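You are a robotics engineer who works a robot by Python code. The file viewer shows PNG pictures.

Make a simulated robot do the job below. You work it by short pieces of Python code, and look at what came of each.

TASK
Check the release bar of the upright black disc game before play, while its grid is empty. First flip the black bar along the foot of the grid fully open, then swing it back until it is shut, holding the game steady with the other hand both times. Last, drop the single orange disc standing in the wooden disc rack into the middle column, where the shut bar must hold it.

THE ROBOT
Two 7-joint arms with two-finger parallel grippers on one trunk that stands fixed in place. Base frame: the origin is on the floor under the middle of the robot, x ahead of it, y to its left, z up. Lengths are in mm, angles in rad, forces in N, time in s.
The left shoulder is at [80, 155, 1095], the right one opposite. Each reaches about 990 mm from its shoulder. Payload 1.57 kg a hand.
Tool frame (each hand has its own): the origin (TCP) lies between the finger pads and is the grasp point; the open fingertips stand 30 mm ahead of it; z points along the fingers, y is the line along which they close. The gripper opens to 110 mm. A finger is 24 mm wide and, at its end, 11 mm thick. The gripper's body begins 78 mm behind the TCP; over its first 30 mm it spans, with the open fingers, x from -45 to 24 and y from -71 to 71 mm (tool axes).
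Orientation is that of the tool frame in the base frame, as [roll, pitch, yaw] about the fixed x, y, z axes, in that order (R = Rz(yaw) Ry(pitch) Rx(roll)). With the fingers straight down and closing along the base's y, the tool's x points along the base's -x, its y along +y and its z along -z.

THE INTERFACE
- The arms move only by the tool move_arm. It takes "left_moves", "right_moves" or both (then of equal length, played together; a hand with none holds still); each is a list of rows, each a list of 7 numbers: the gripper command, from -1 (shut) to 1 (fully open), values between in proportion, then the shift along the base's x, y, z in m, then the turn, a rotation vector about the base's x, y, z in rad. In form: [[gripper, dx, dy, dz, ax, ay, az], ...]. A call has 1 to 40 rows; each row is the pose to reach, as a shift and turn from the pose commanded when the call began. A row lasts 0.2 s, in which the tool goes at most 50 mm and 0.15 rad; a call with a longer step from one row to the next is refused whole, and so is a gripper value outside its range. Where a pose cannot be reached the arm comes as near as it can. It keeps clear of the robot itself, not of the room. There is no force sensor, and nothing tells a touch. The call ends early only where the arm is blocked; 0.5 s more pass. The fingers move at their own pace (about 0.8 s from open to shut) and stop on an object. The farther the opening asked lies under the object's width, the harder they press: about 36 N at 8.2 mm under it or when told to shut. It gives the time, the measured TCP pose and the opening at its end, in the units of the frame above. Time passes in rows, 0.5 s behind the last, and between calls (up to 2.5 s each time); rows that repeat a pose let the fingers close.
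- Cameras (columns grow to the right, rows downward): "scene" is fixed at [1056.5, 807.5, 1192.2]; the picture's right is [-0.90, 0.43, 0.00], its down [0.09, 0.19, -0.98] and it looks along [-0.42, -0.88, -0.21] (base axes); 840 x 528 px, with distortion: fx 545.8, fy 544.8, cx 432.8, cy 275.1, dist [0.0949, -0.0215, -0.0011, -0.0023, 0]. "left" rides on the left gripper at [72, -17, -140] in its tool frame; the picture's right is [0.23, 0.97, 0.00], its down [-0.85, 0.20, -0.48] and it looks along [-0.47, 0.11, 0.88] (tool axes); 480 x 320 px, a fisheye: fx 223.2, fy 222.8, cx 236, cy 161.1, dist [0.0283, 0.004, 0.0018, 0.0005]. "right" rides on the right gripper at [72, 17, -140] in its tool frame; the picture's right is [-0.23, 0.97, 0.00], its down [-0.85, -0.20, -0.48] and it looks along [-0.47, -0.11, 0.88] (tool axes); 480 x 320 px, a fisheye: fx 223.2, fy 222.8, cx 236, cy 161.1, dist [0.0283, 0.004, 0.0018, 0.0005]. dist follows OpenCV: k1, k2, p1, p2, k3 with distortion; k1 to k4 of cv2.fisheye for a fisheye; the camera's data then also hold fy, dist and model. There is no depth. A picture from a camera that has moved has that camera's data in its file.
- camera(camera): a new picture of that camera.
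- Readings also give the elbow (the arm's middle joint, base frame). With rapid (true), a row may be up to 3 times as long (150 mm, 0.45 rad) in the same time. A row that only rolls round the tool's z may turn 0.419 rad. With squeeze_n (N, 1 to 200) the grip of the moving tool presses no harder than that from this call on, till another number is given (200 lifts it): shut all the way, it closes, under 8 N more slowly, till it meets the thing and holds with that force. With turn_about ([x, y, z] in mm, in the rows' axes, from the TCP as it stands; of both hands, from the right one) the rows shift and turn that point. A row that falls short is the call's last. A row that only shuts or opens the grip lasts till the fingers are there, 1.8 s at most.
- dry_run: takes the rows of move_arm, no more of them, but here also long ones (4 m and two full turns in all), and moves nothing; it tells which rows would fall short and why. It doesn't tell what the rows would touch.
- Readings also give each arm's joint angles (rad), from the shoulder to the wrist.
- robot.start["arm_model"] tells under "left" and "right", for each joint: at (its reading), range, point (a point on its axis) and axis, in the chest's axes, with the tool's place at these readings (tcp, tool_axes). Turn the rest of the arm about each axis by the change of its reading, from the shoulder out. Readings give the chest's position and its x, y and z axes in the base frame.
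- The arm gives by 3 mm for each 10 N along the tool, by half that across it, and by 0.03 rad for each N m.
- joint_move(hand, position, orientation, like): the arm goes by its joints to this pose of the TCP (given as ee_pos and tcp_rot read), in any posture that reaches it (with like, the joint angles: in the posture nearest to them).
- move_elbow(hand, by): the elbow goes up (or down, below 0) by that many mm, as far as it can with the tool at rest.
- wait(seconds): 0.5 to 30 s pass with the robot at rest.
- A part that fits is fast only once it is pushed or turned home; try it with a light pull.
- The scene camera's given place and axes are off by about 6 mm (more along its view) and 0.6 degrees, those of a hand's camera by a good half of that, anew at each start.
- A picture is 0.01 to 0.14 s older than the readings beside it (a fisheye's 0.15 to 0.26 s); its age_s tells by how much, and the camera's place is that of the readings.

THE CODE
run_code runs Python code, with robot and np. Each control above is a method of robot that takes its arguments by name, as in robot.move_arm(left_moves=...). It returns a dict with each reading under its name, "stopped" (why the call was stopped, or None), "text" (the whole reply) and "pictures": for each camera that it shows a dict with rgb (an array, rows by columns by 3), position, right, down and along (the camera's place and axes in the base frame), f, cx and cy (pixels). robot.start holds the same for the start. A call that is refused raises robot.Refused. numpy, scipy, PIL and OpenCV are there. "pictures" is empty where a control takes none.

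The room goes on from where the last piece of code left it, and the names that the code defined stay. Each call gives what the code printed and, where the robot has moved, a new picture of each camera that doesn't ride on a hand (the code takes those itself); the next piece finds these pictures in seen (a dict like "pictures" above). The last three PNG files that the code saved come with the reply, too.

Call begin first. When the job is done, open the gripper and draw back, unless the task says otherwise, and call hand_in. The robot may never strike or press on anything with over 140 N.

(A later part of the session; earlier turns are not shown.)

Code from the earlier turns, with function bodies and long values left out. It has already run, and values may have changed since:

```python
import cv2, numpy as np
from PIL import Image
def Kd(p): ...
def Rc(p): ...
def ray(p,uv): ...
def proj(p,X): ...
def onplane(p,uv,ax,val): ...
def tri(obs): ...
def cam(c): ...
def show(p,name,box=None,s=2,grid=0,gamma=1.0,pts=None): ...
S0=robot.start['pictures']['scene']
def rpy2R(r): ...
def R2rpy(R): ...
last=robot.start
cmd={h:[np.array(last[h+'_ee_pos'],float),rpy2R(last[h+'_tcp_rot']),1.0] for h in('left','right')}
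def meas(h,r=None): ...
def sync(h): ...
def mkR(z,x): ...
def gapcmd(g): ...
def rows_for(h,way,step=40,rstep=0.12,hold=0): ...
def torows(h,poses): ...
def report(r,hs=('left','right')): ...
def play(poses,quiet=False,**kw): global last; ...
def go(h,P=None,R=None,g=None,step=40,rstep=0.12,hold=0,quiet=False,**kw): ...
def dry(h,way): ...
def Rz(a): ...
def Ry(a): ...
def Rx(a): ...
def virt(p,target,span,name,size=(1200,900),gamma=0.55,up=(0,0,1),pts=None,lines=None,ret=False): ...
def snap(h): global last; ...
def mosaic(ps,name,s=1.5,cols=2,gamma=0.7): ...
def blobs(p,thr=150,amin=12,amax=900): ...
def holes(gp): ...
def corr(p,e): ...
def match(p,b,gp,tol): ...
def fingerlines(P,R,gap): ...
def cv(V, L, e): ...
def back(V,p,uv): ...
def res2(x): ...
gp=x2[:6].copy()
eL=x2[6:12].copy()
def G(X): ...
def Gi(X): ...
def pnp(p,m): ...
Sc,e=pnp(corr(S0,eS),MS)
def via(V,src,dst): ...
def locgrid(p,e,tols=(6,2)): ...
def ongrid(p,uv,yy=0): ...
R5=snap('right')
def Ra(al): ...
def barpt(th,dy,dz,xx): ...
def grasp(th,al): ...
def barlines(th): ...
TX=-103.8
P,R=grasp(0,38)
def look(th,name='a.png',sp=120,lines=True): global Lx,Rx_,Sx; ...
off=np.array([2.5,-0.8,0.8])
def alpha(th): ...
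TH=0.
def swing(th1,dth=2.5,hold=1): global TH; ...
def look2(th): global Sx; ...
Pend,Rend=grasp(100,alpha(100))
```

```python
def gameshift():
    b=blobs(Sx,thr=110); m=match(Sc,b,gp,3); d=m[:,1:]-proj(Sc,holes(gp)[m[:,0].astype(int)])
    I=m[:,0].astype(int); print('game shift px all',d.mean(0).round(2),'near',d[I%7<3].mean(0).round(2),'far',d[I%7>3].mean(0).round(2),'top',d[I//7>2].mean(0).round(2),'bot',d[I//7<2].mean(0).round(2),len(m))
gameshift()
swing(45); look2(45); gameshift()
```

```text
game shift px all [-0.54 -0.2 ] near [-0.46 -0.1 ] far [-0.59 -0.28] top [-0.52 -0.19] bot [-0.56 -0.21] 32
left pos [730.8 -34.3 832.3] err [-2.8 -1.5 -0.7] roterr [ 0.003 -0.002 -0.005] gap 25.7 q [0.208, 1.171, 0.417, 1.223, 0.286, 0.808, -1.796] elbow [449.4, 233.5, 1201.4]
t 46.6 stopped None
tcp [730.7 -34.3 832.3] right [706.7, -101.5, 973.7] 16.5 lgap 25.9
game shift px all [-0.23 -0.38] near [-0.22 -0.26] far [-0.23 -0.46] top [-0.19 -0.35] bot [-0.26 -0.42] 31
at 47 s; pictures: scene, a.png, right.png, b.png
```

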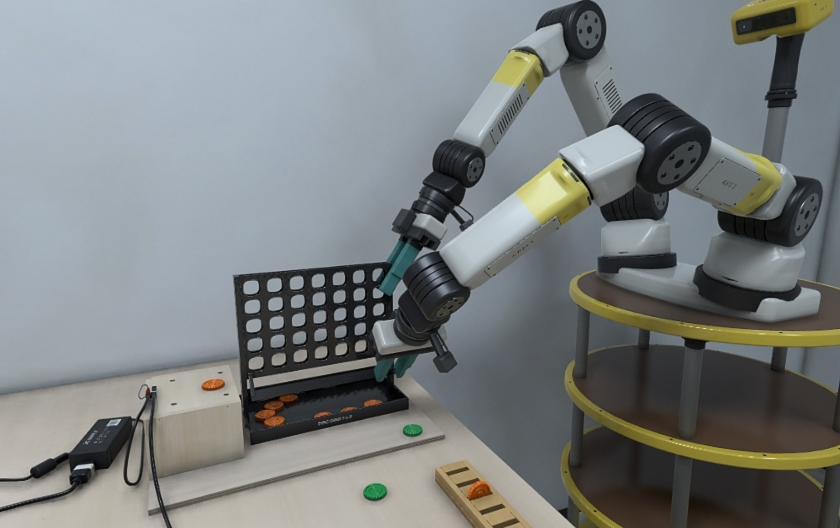

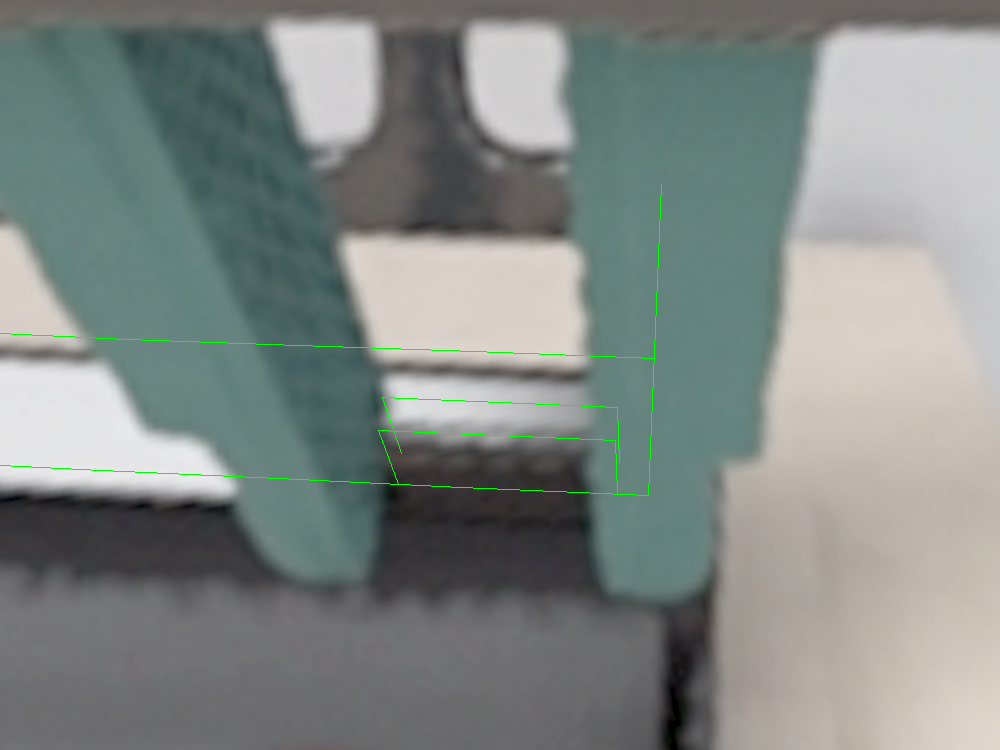

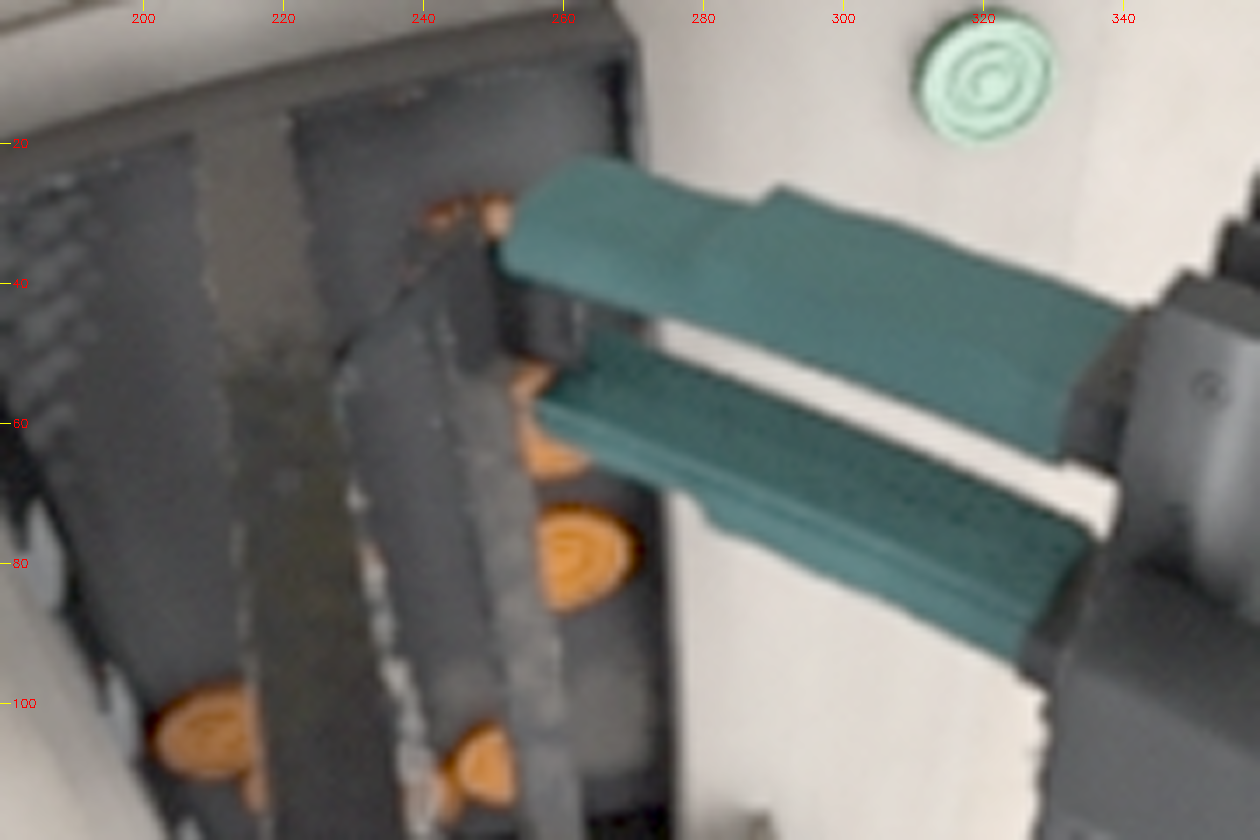

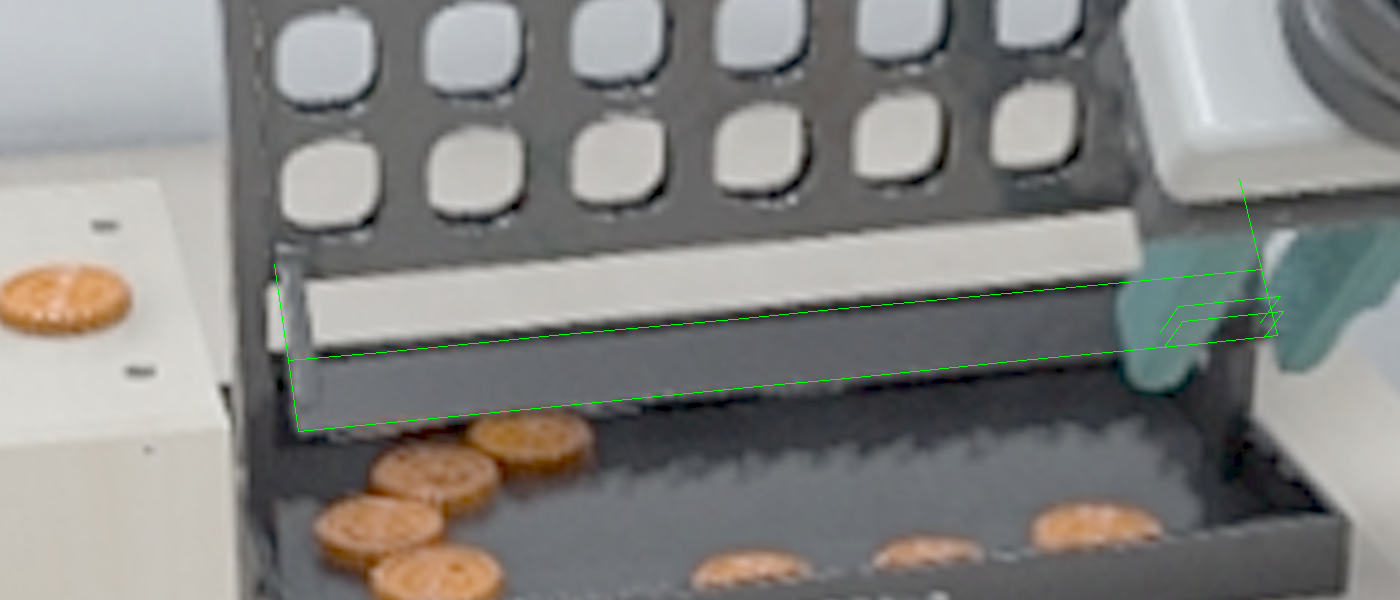

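```python
off=np.array([2.5,0.7,0.3])
swing(60); look2(60); gameshift()
```

```text
left pos [731.5 -29.7 841.5] err [-2.  -1.6 -2.5] roterr [-0.001  0.003 -0.003] gap 25.9 q [0.18, 1.134, 0.384, 1.234, 0.265, 0.815, -1.749] elbow [446.9, 225.6, 1220.7]
t 48.6 stopped None
tcp [731.7 -29.6 841.7] right [707.8, -100.3, 973.5] 16.5 lgap 25.9
game shift px all [-0.22 -0.46] near [-0.18 -0.36] far [-0.25 -0.53] top [-0.23 -0.5 ] bot [-0.21 -0.42] 30
at 49 s; pictures: scene, a.png, right.png, b.png
```

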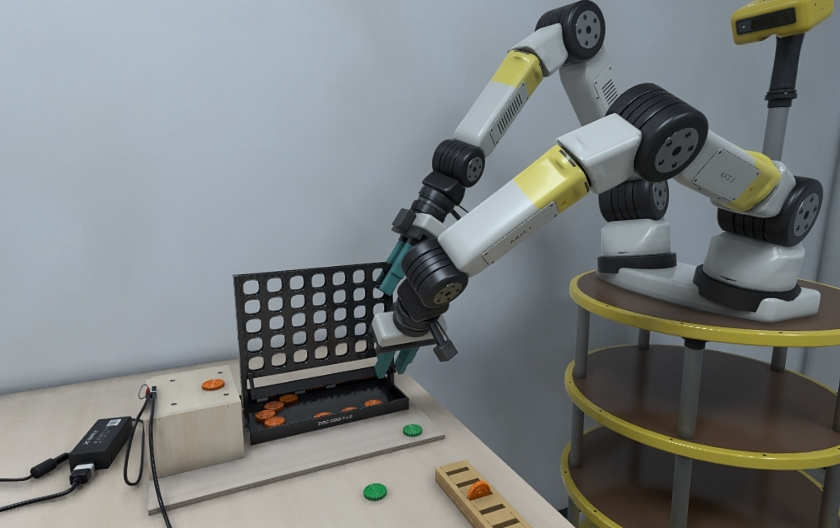

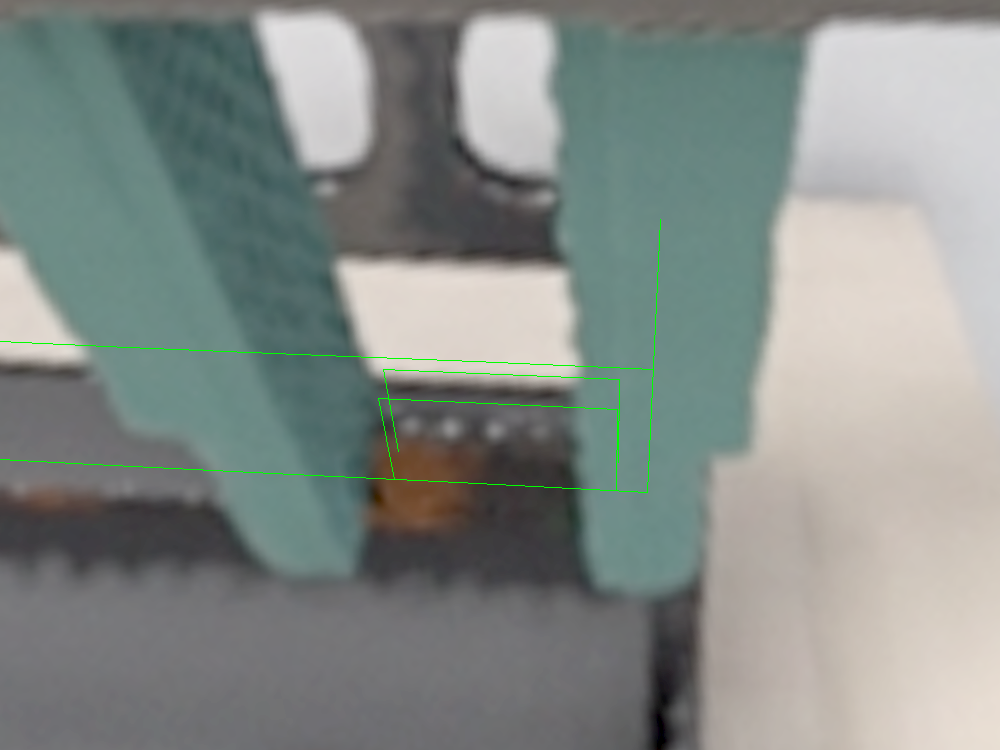

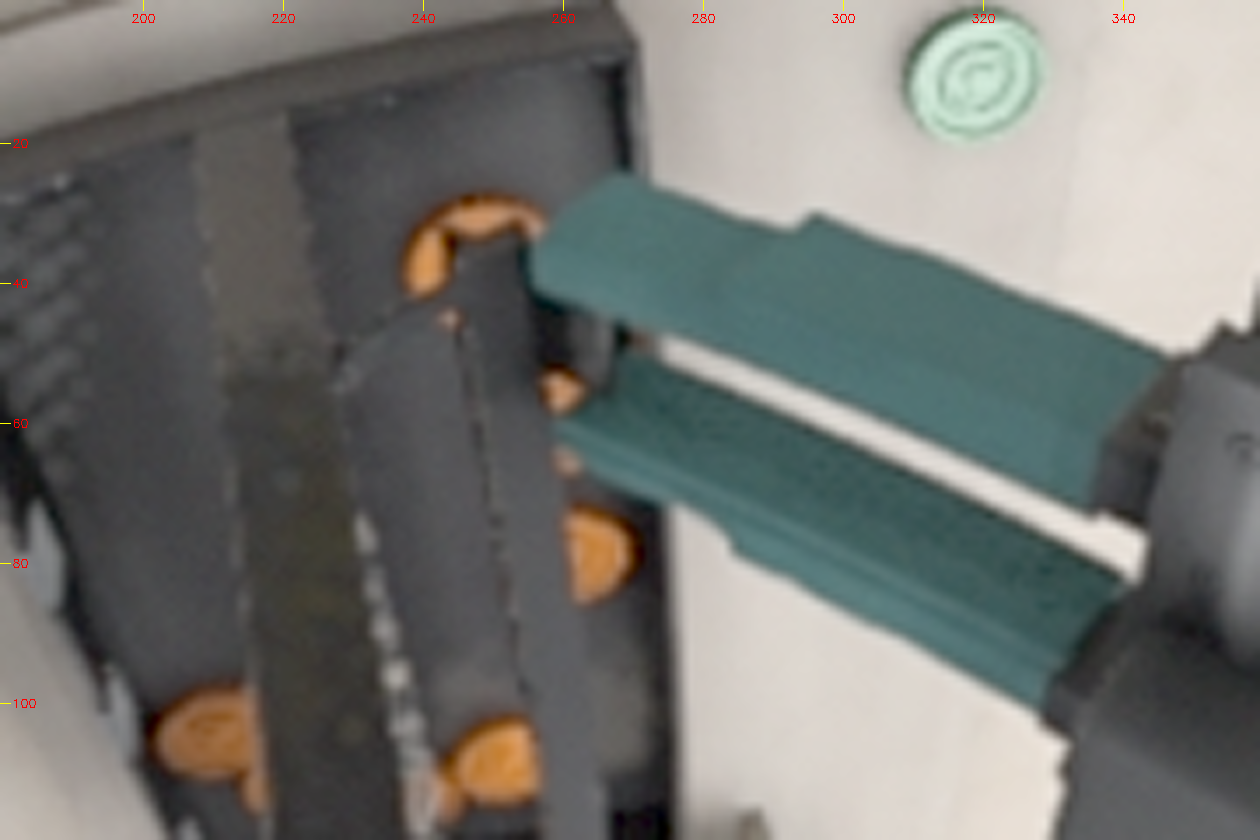

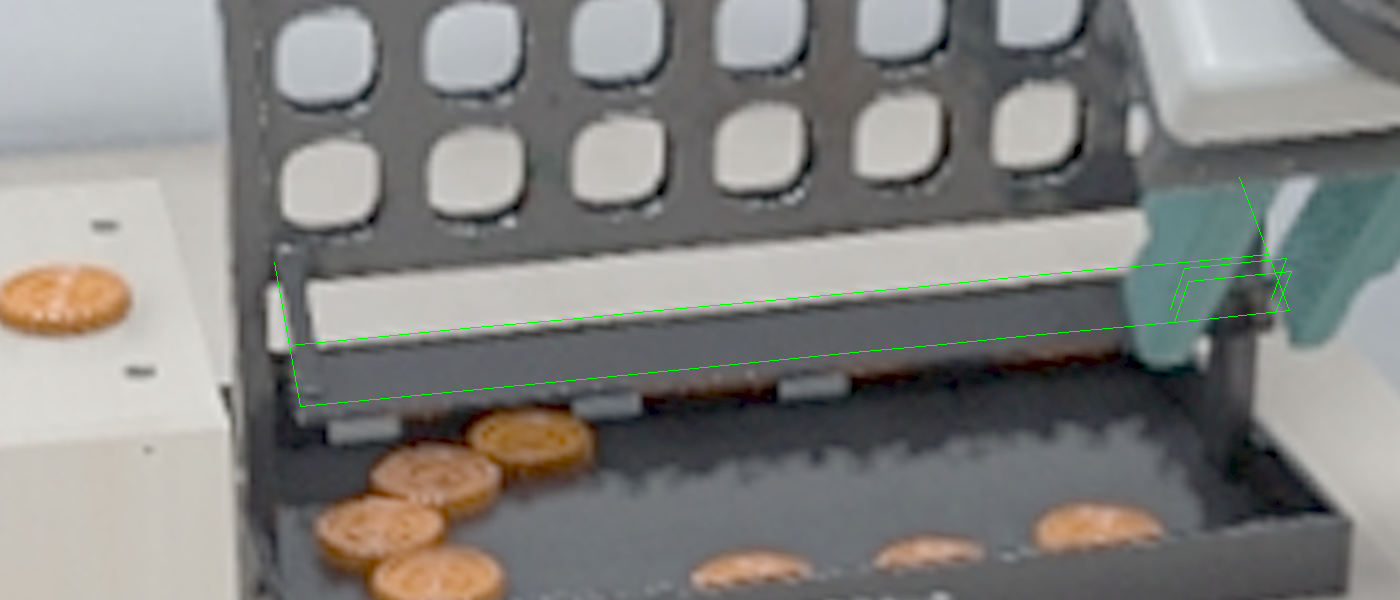

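```python
log=[]
def strip(p,name=None):
    q=dict(Sc); q['rgb']=p['rgb']
    return virt(q,G([20,20,-25]),340,name,size=(1400,330),gamma=0.5)['rgb']
def stepto(th):
    global Sx
    swing(th,dth=2); Lx=snap('left'); Sx=cam('scene'); Rr=cam('right')
    print('  right',last['right_ee_pos'],last['right_tcp_rot']); gameshift(); log.append((th,Lx,Sx,Rr))
def showlog(n):
    Image.fromarray(np.vstack([strip(l[2]) for l in log[-n:]])).save('b.png')
    Image.fromarray(np.hstack([cv2.resize((255*(l[1]['rgb'][100:200,200:290]/255.)**0.5).astype(np.uint8),None,fx=5,fy=5,interpolation=cv2.INTER_CUBIC) for l in log[-n:]])).save('a.png')
    Image.fromarray(np.hstack([cv2.resize((255*(l[3]['rgb'][0:130,210:300]/255.)**0.5).astype(np.uint8),None,fx=5,fy=5,interpolation=cv2.INTER_CUBIC) for l in log[-n:]])).save('right.png')
log.append((60,Lx,Sx,Rx_))
stepto(66); stepto(72); showlog(3)
```

```text
left pos [732.  -27.5 845.4] err [-1.5  0.1 -3.4] roterr [ 0.004 -0.    -0.006] gap 25.8 q [0.164, 1.119, 0.368, 1.237, 0.251, 0.813, -1.733] elbow [446.8, 220.9, 1226.7]
t 50.1 stopped None
  right [707.8, -100.2, 975.2] [3.121, 0.609, -3.137]
game shift px all [-0.37 -1.46] near [-0.27 -1.3 ] far [-0.44 -1.58] top [-0.48 -1.65] bot [-0.26 -1.25] 30
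left pos [732.3 -28.2 852.9] err [-1.2 -0.6 -0.8] roterr [-0.003  0.003 -0.002] gap 14.3 q [0.133, 1.098, 0.323, 1.236, 0.286, 0.831, -1.733] elbow [446.6, 210.7, 1232.6]
t 53.2 stopped None
  right [707.2, -101.2, 974.7] [3.14, 0.608, -3.127]
game shift px all [-0.32 -0.43] near [-0.29 -0.27] far [-0.33 -0.53] top [-0.29 -0.38] bot [-0.35 -0.47] 30
at 55 s; pictures: scene, b.png, a.png, right.png
```

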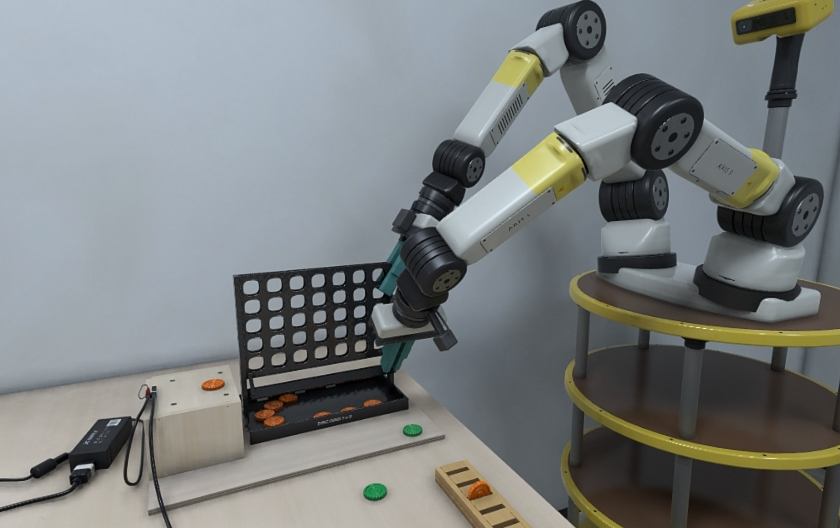

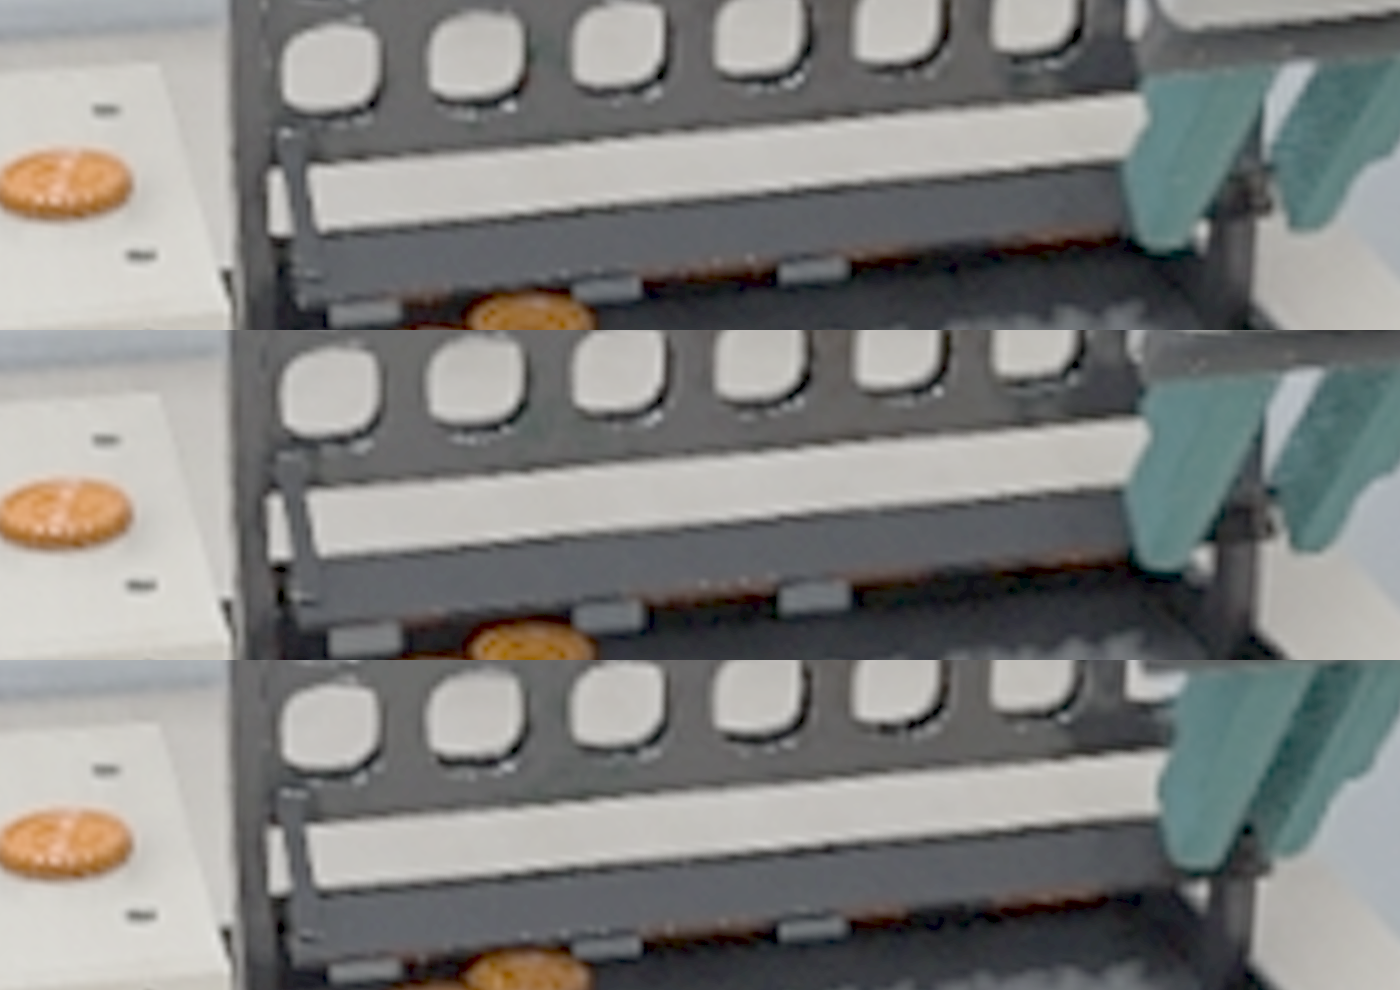

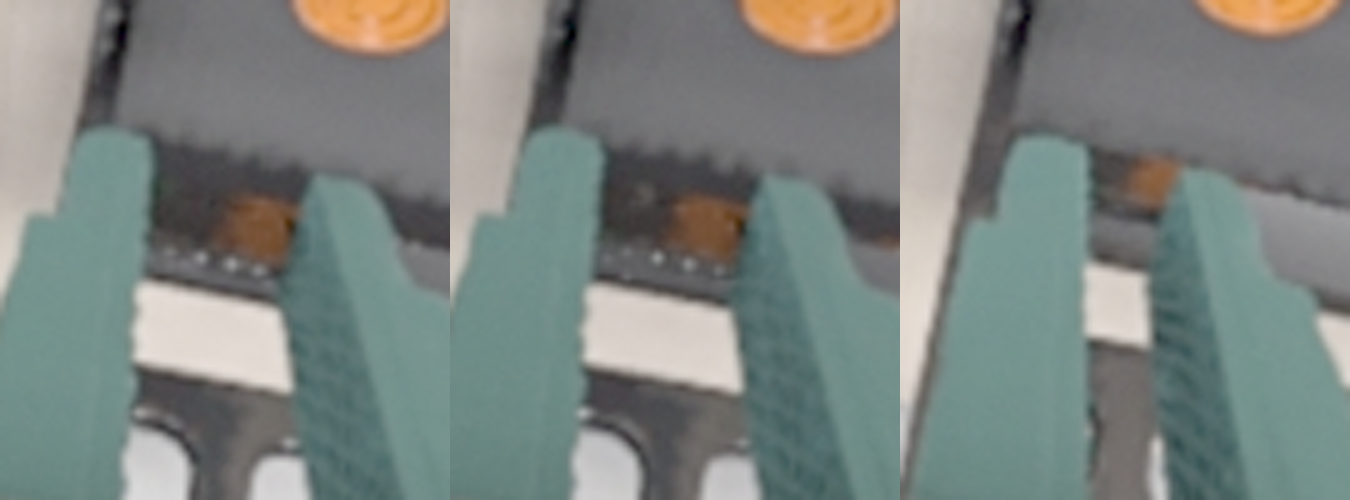

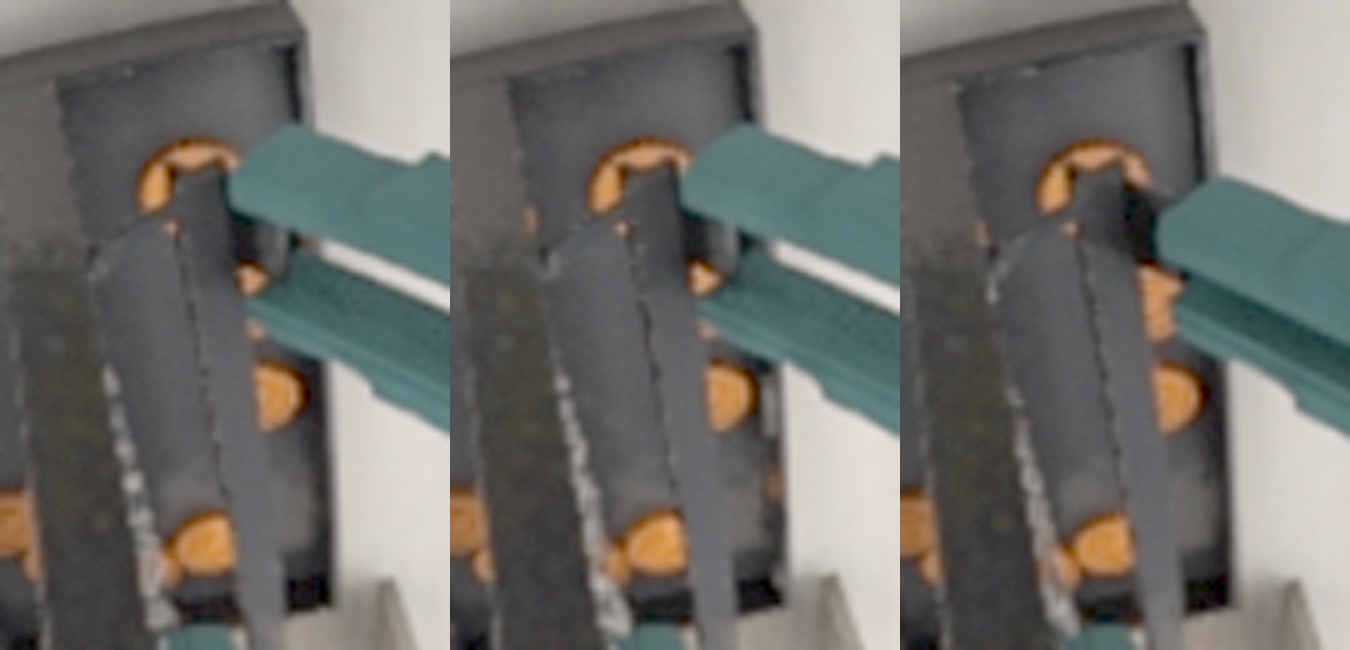

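```python
P,R,_=cmd['left']
go('left',P-R[:,2]*5,None,gapcmd(42),step=5,hold=3)
go('left',P-R[:,2]*25,None,None,step=10)
Lx=snap('left'); Sx=cam('scene'); Rx_=cam('right'); gameshift(); print(last['right_ee_pos'],last['right_finger_gap'])
Wx=locgrid(Lx,eL)
Vo=virt(Wx,barpt(56,6,-30,TX),130,'a.png',size=(1000,750),lines=barlines(56))
q=dict(Sc); q['rgb']=Sx['rgb']; So=virt(q,G([0,20,-30]),340,'b.png',size=(1400,600),gamma=0.5,lines=barlines(56))
show(Rx_,'right.png',box=(180,0,360,120),s=7,grid=20,gamma=0.55)
OPEN=(Lx,Sx,Rx_)
```

```text
left pos [732.3 -24.2 856.7] err [-1.1  0.4 -1. ] roterr [ 0.001 -0.002 -0.004] gap 42.3 q [0.138, 1.087, 0.323, 1.241, 0.284, 0.833, -1.735] elbow [442.9, 217.1, 1237.8]
t 55.6 stopped None
left pos [731.4 -12.6 872. ] err [-1.8 -0.2 -1.5] roterr [ 0.001 -0.002 -0.004] gap 42.3 q [0.155, 1.054, 0.326, 1.255, 0.283, 0.857, -1.735] elbow [436.7, 223.6, 1247.0]
t 56.5 stopped None
game shift px all [-0.3  -0.42] near [-0.28 -0.27] far [-0.32 -0.52] top [-0.27 -0.38] bot [-0.33 -0.45] 30
[707.2, -101.1, 974.6] 16.5
pnp 8 [ 0.31  2.14 -3.3   0.21 -0.15 -0.  ]
at 57 s; pictures: scene, a.png, b.png, right.png
```

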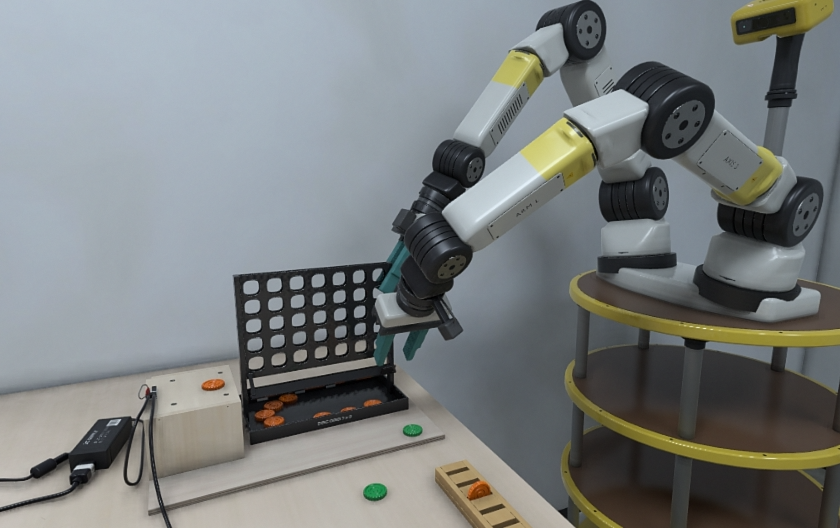

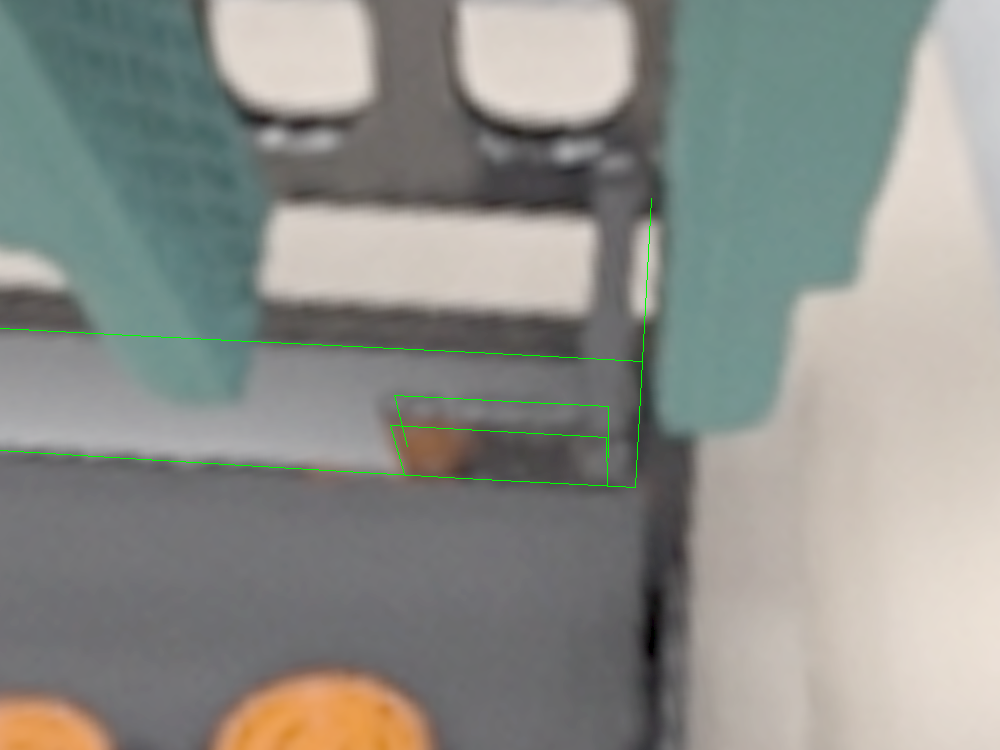

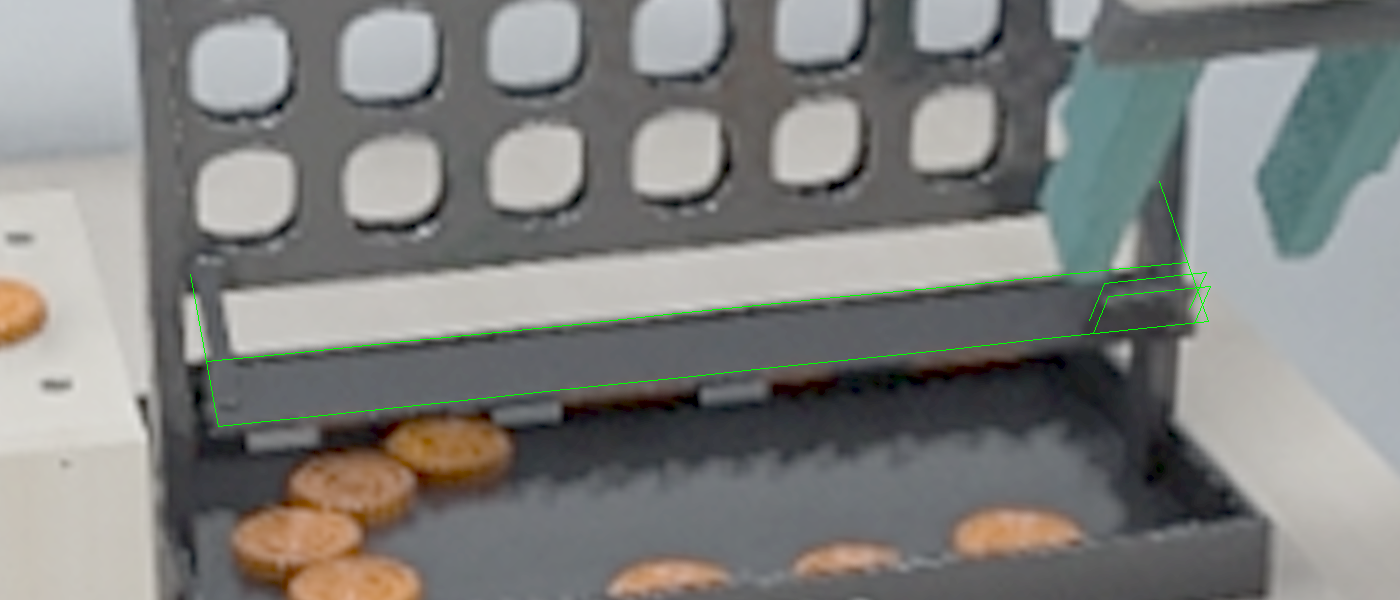

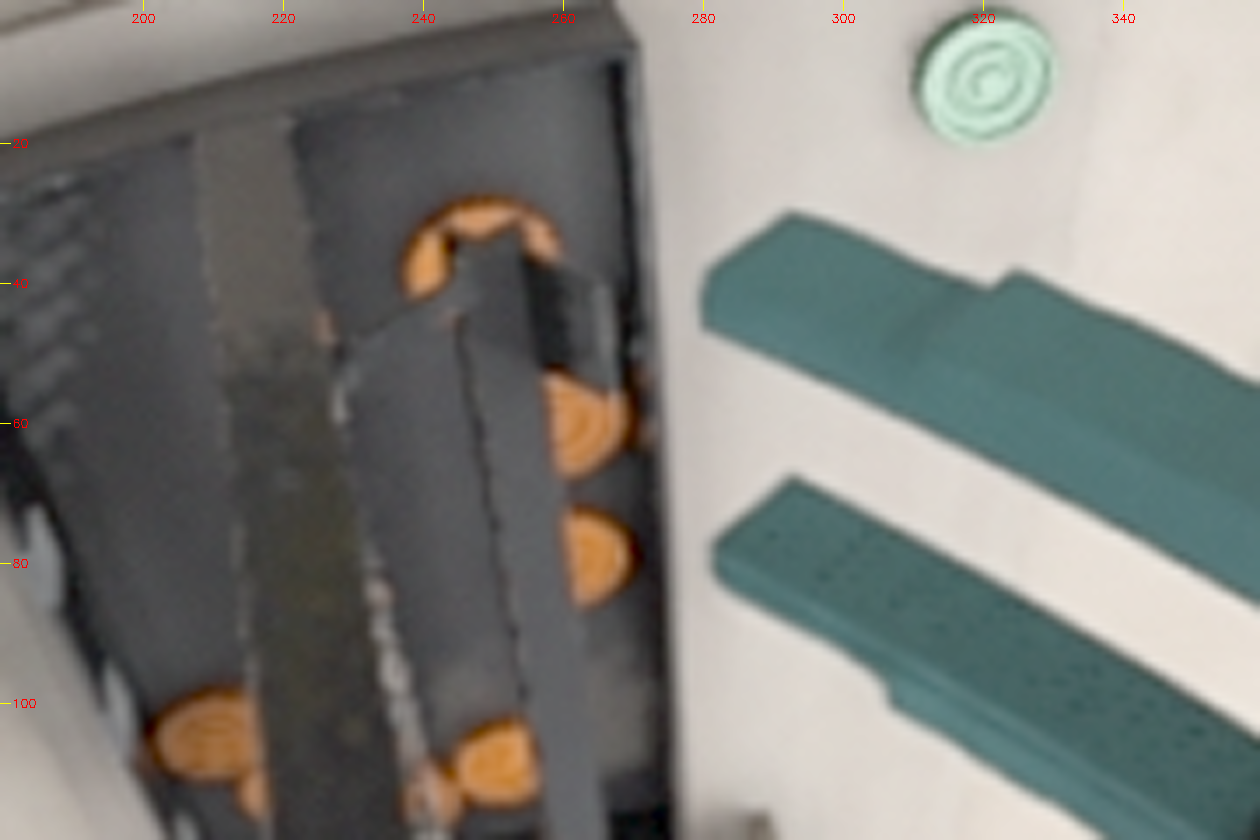

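```python
def alpha(th): return 34+th*0.27
CT=np.array([-5.6,0,24.0]); off=np.array([2.0,0.3,0.3]); TH=56.
P,R=grasp(TH,alpha(TH))
go('left',P+off-R[:,2]*15,R,gapcmd(40),step=8)
go('left',P+off,R,None,step=4,hold=1)
look(55,lines=False)
```

```text
left pos [730.5 -20.1 850.4] err [-2.3  0.1 -0.6] roterr [-0.004 -0.001 -0.004] gap 42.3 q [0.19, 1.117, 0.37, 1.241, 0.307, 0.833, -1.791] elbow [444.3, 231.0, 1225.0]
t 58.2 stopped None
left pos [731.4 -30.2 837.5] err [-1.6 -0.1 -2.2] roterr [-0.005  0.001 -0.004] gap 42.4 q [0.176, 1.145, 0.37, 1.225, 0.305, 0.82, -1.787] elbow [448.8, 226.4, 1215.8]
t 59.3 stopped None
tcp [731.2 -30.6 837.8] right [707.2, -101.1, 974.6] 16.5 lgap 42.4
at 60 s; pictures: scene, a.png, right.png
```

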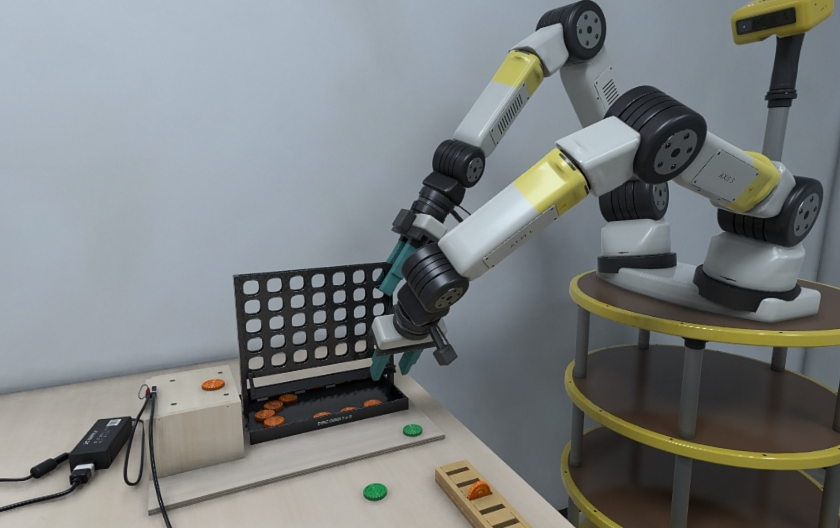

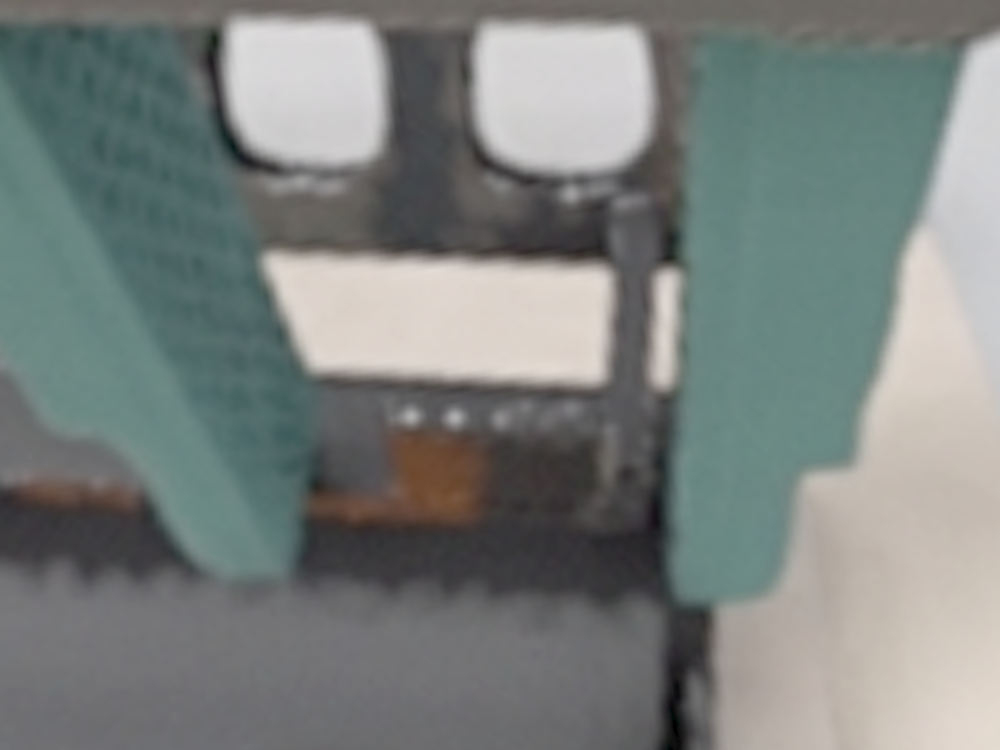

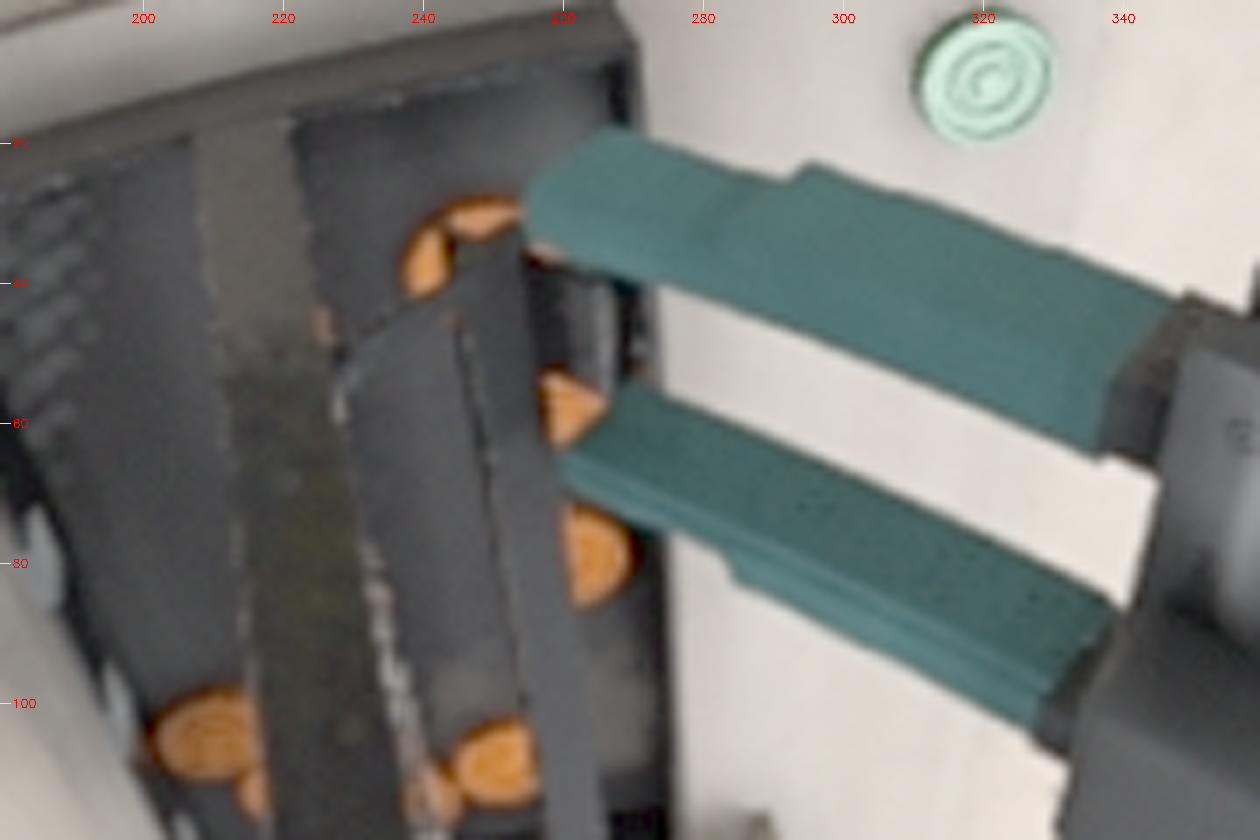

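```python
CT=np.array([-5.6,0,22.5])
P,R=grasp(TH,alpha(TH))
go('left',P+off,R,gapcmd(33),step=4,hold=2)
r=go('left',g=-1,hold=8,squeeze_n=8)
assert 24<r['left_finger_gap']<27
swing(20); look2(20); gameshift()
```

```text
left pos [731.7 -31.8 839.1] err [-1.4 -0.8  0.6] roterr [ 0.001  0.005 -0.004] gap 39.4 q [0.171, 1.143, 0.367, 1.229, 0.304, 0.815, -1.78] elbow [446.9, 225.3, 1213.5]
t 61.1 stopped None
left pos [731.8 -31.7 838.9] err [-1.3 -0.7  0.4] roterr [-0.002 -0.    -0.002] gap 26.1 q [0.176, 1.143, 0.37, 1.232, 0.305, 0.812, -1.787] elbow [451.2, 227.0, 1215.5]
t 64.2 stopped None
left pos [731.  -44.5 812.7] err [-2.3 -0.  -1. ] roterr [ 0.002 -0.001 -0.003] gap 25.7 q [0.265, 1.264, 0.483, 1.194, 0.363, 0.81, -1.913] elbow [456.7, 252.2, 1167.2]
t 67.6 stopped None
tcp [731.  -44.6 812.7] right [707.2, -101.4, 974.6] 16.5 lgap 25.7
game shift px all [-0.29 -0.48] near [-0.28 -0.34] far [-0.29 -0.59] top [-0.25 -0.44] bot [-0.32 -0.51] 32
at 68 s; pictures: scene, a.png, right.png, b.png
```

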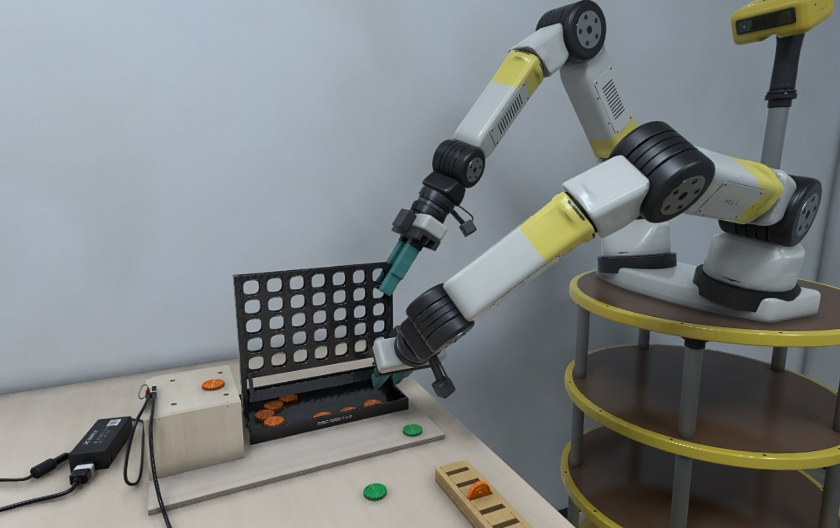

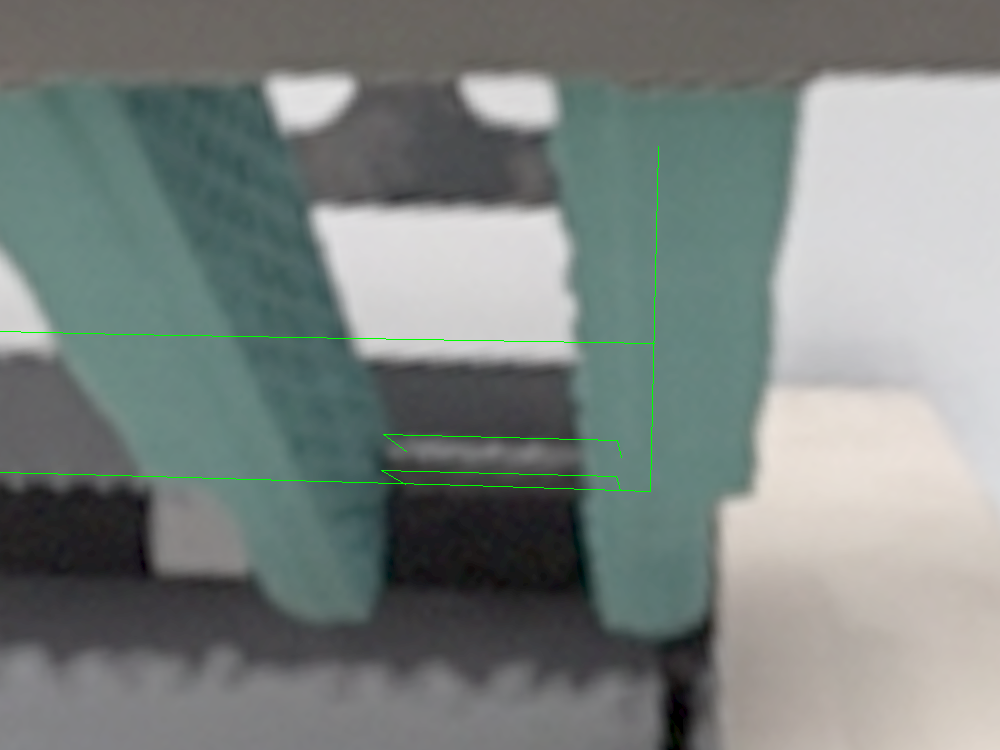

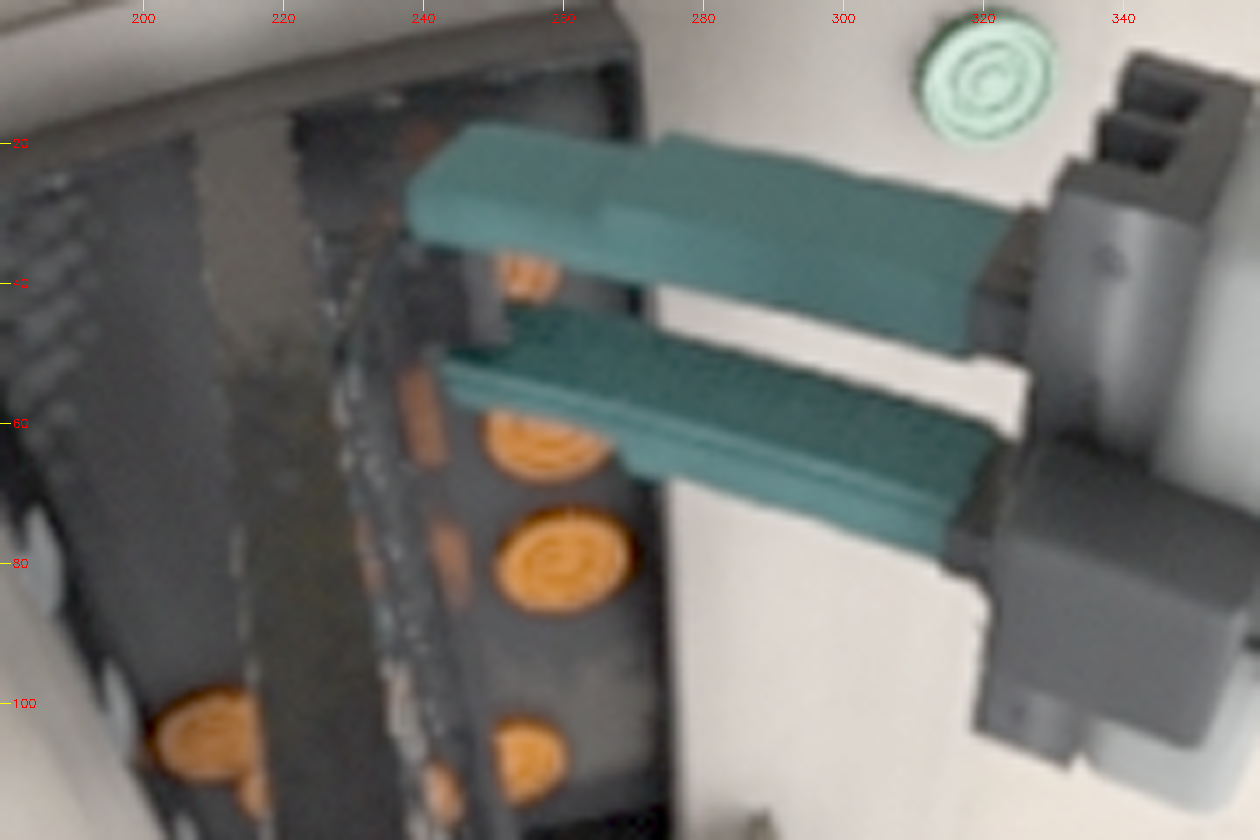

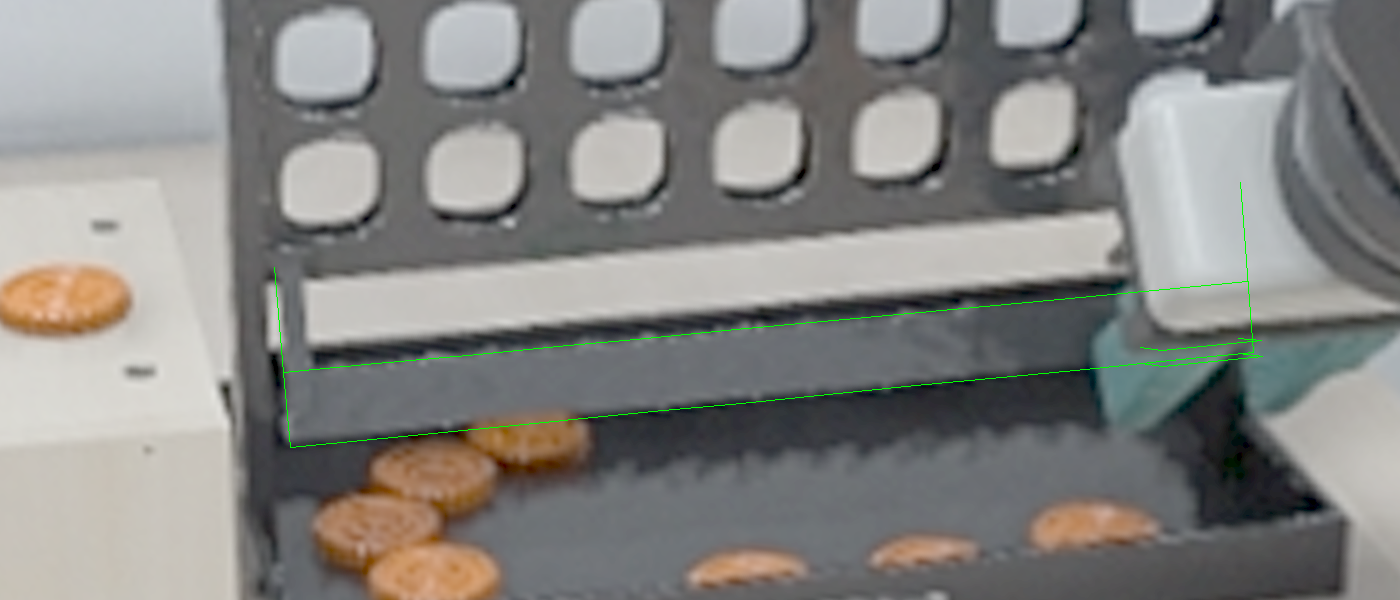

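```python
def cmpR(ps,name,box=(205,15,275,125),s=7):
    x0,y0,x1,y1=box
    Image.fromarray(np.hstack([cv2.resize((255*(p['rgb'][y0:y1,x0:x1]/255.)**0.5).astype(np.uint8),None,fx=s,fy=s,interpolation=cv2.INTER_CUBIC) for p in ps])).save(name)
swing(0); Lx=snap('left'); Ra0=cam('right'); Sx=cam('scene'); gameshift(); print(last['right_ee_pos'],last['right_tcp_rot'])
swing(-3,dth=1.5); Lx=snap('left'); Ra1=cam('right'); Sx=cam('scene'); gameshift(); print(last['right_ee_pos'],last['right_tcp_rot'])
cmpR([R5,Ra0,Ra1],'right.png')
Image.fromarray(np.vstack([strip(S0),strip(Sx)])).save('b.png')
```

```text
left pos [731.9 -56.7 803.7] err [-1.7  0.2 -1.4] roterr [-0.002  0.    -0.008] gap 25.8 q [0.297, 1.337, 0.543, 1.148, 0.389, 0.84, -1.974] elbow [455.6, 258.0, 1139.0]
t 69.9 stopped None
game shift px all [-0.46 -0.37] near [-0.42 -0.24] far [-0.49 -0.46] top [-0.44 -0.33] bot [-0.48 -0.4 ] 32
[707.5, -101.2, 974.5] [3.14, 0.608, -3.125]
left pos [731.4 -58.4 803.8] err [-2.2  0.6 -0.4] roterr [-0.003  0.    -0.005] gap 25.8 q [0.304, 1.346, 0.553, 1.148, 0.396, 0.836, -1.984] elbow [458.2, 260.2, 1133.5]
t 71.1 stopped None
game shift px all [-0.41 -0.43] near [-0.39 -0.31] far [-0.42 -0.54] top [-0.39 -0.4 ] bot [-0.43 -0.46] 33
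[707.4, -101.5, 974.5] [3.14, 0.608, -3.125]
at 72 s; pictures: scene, right.png, b.png
```

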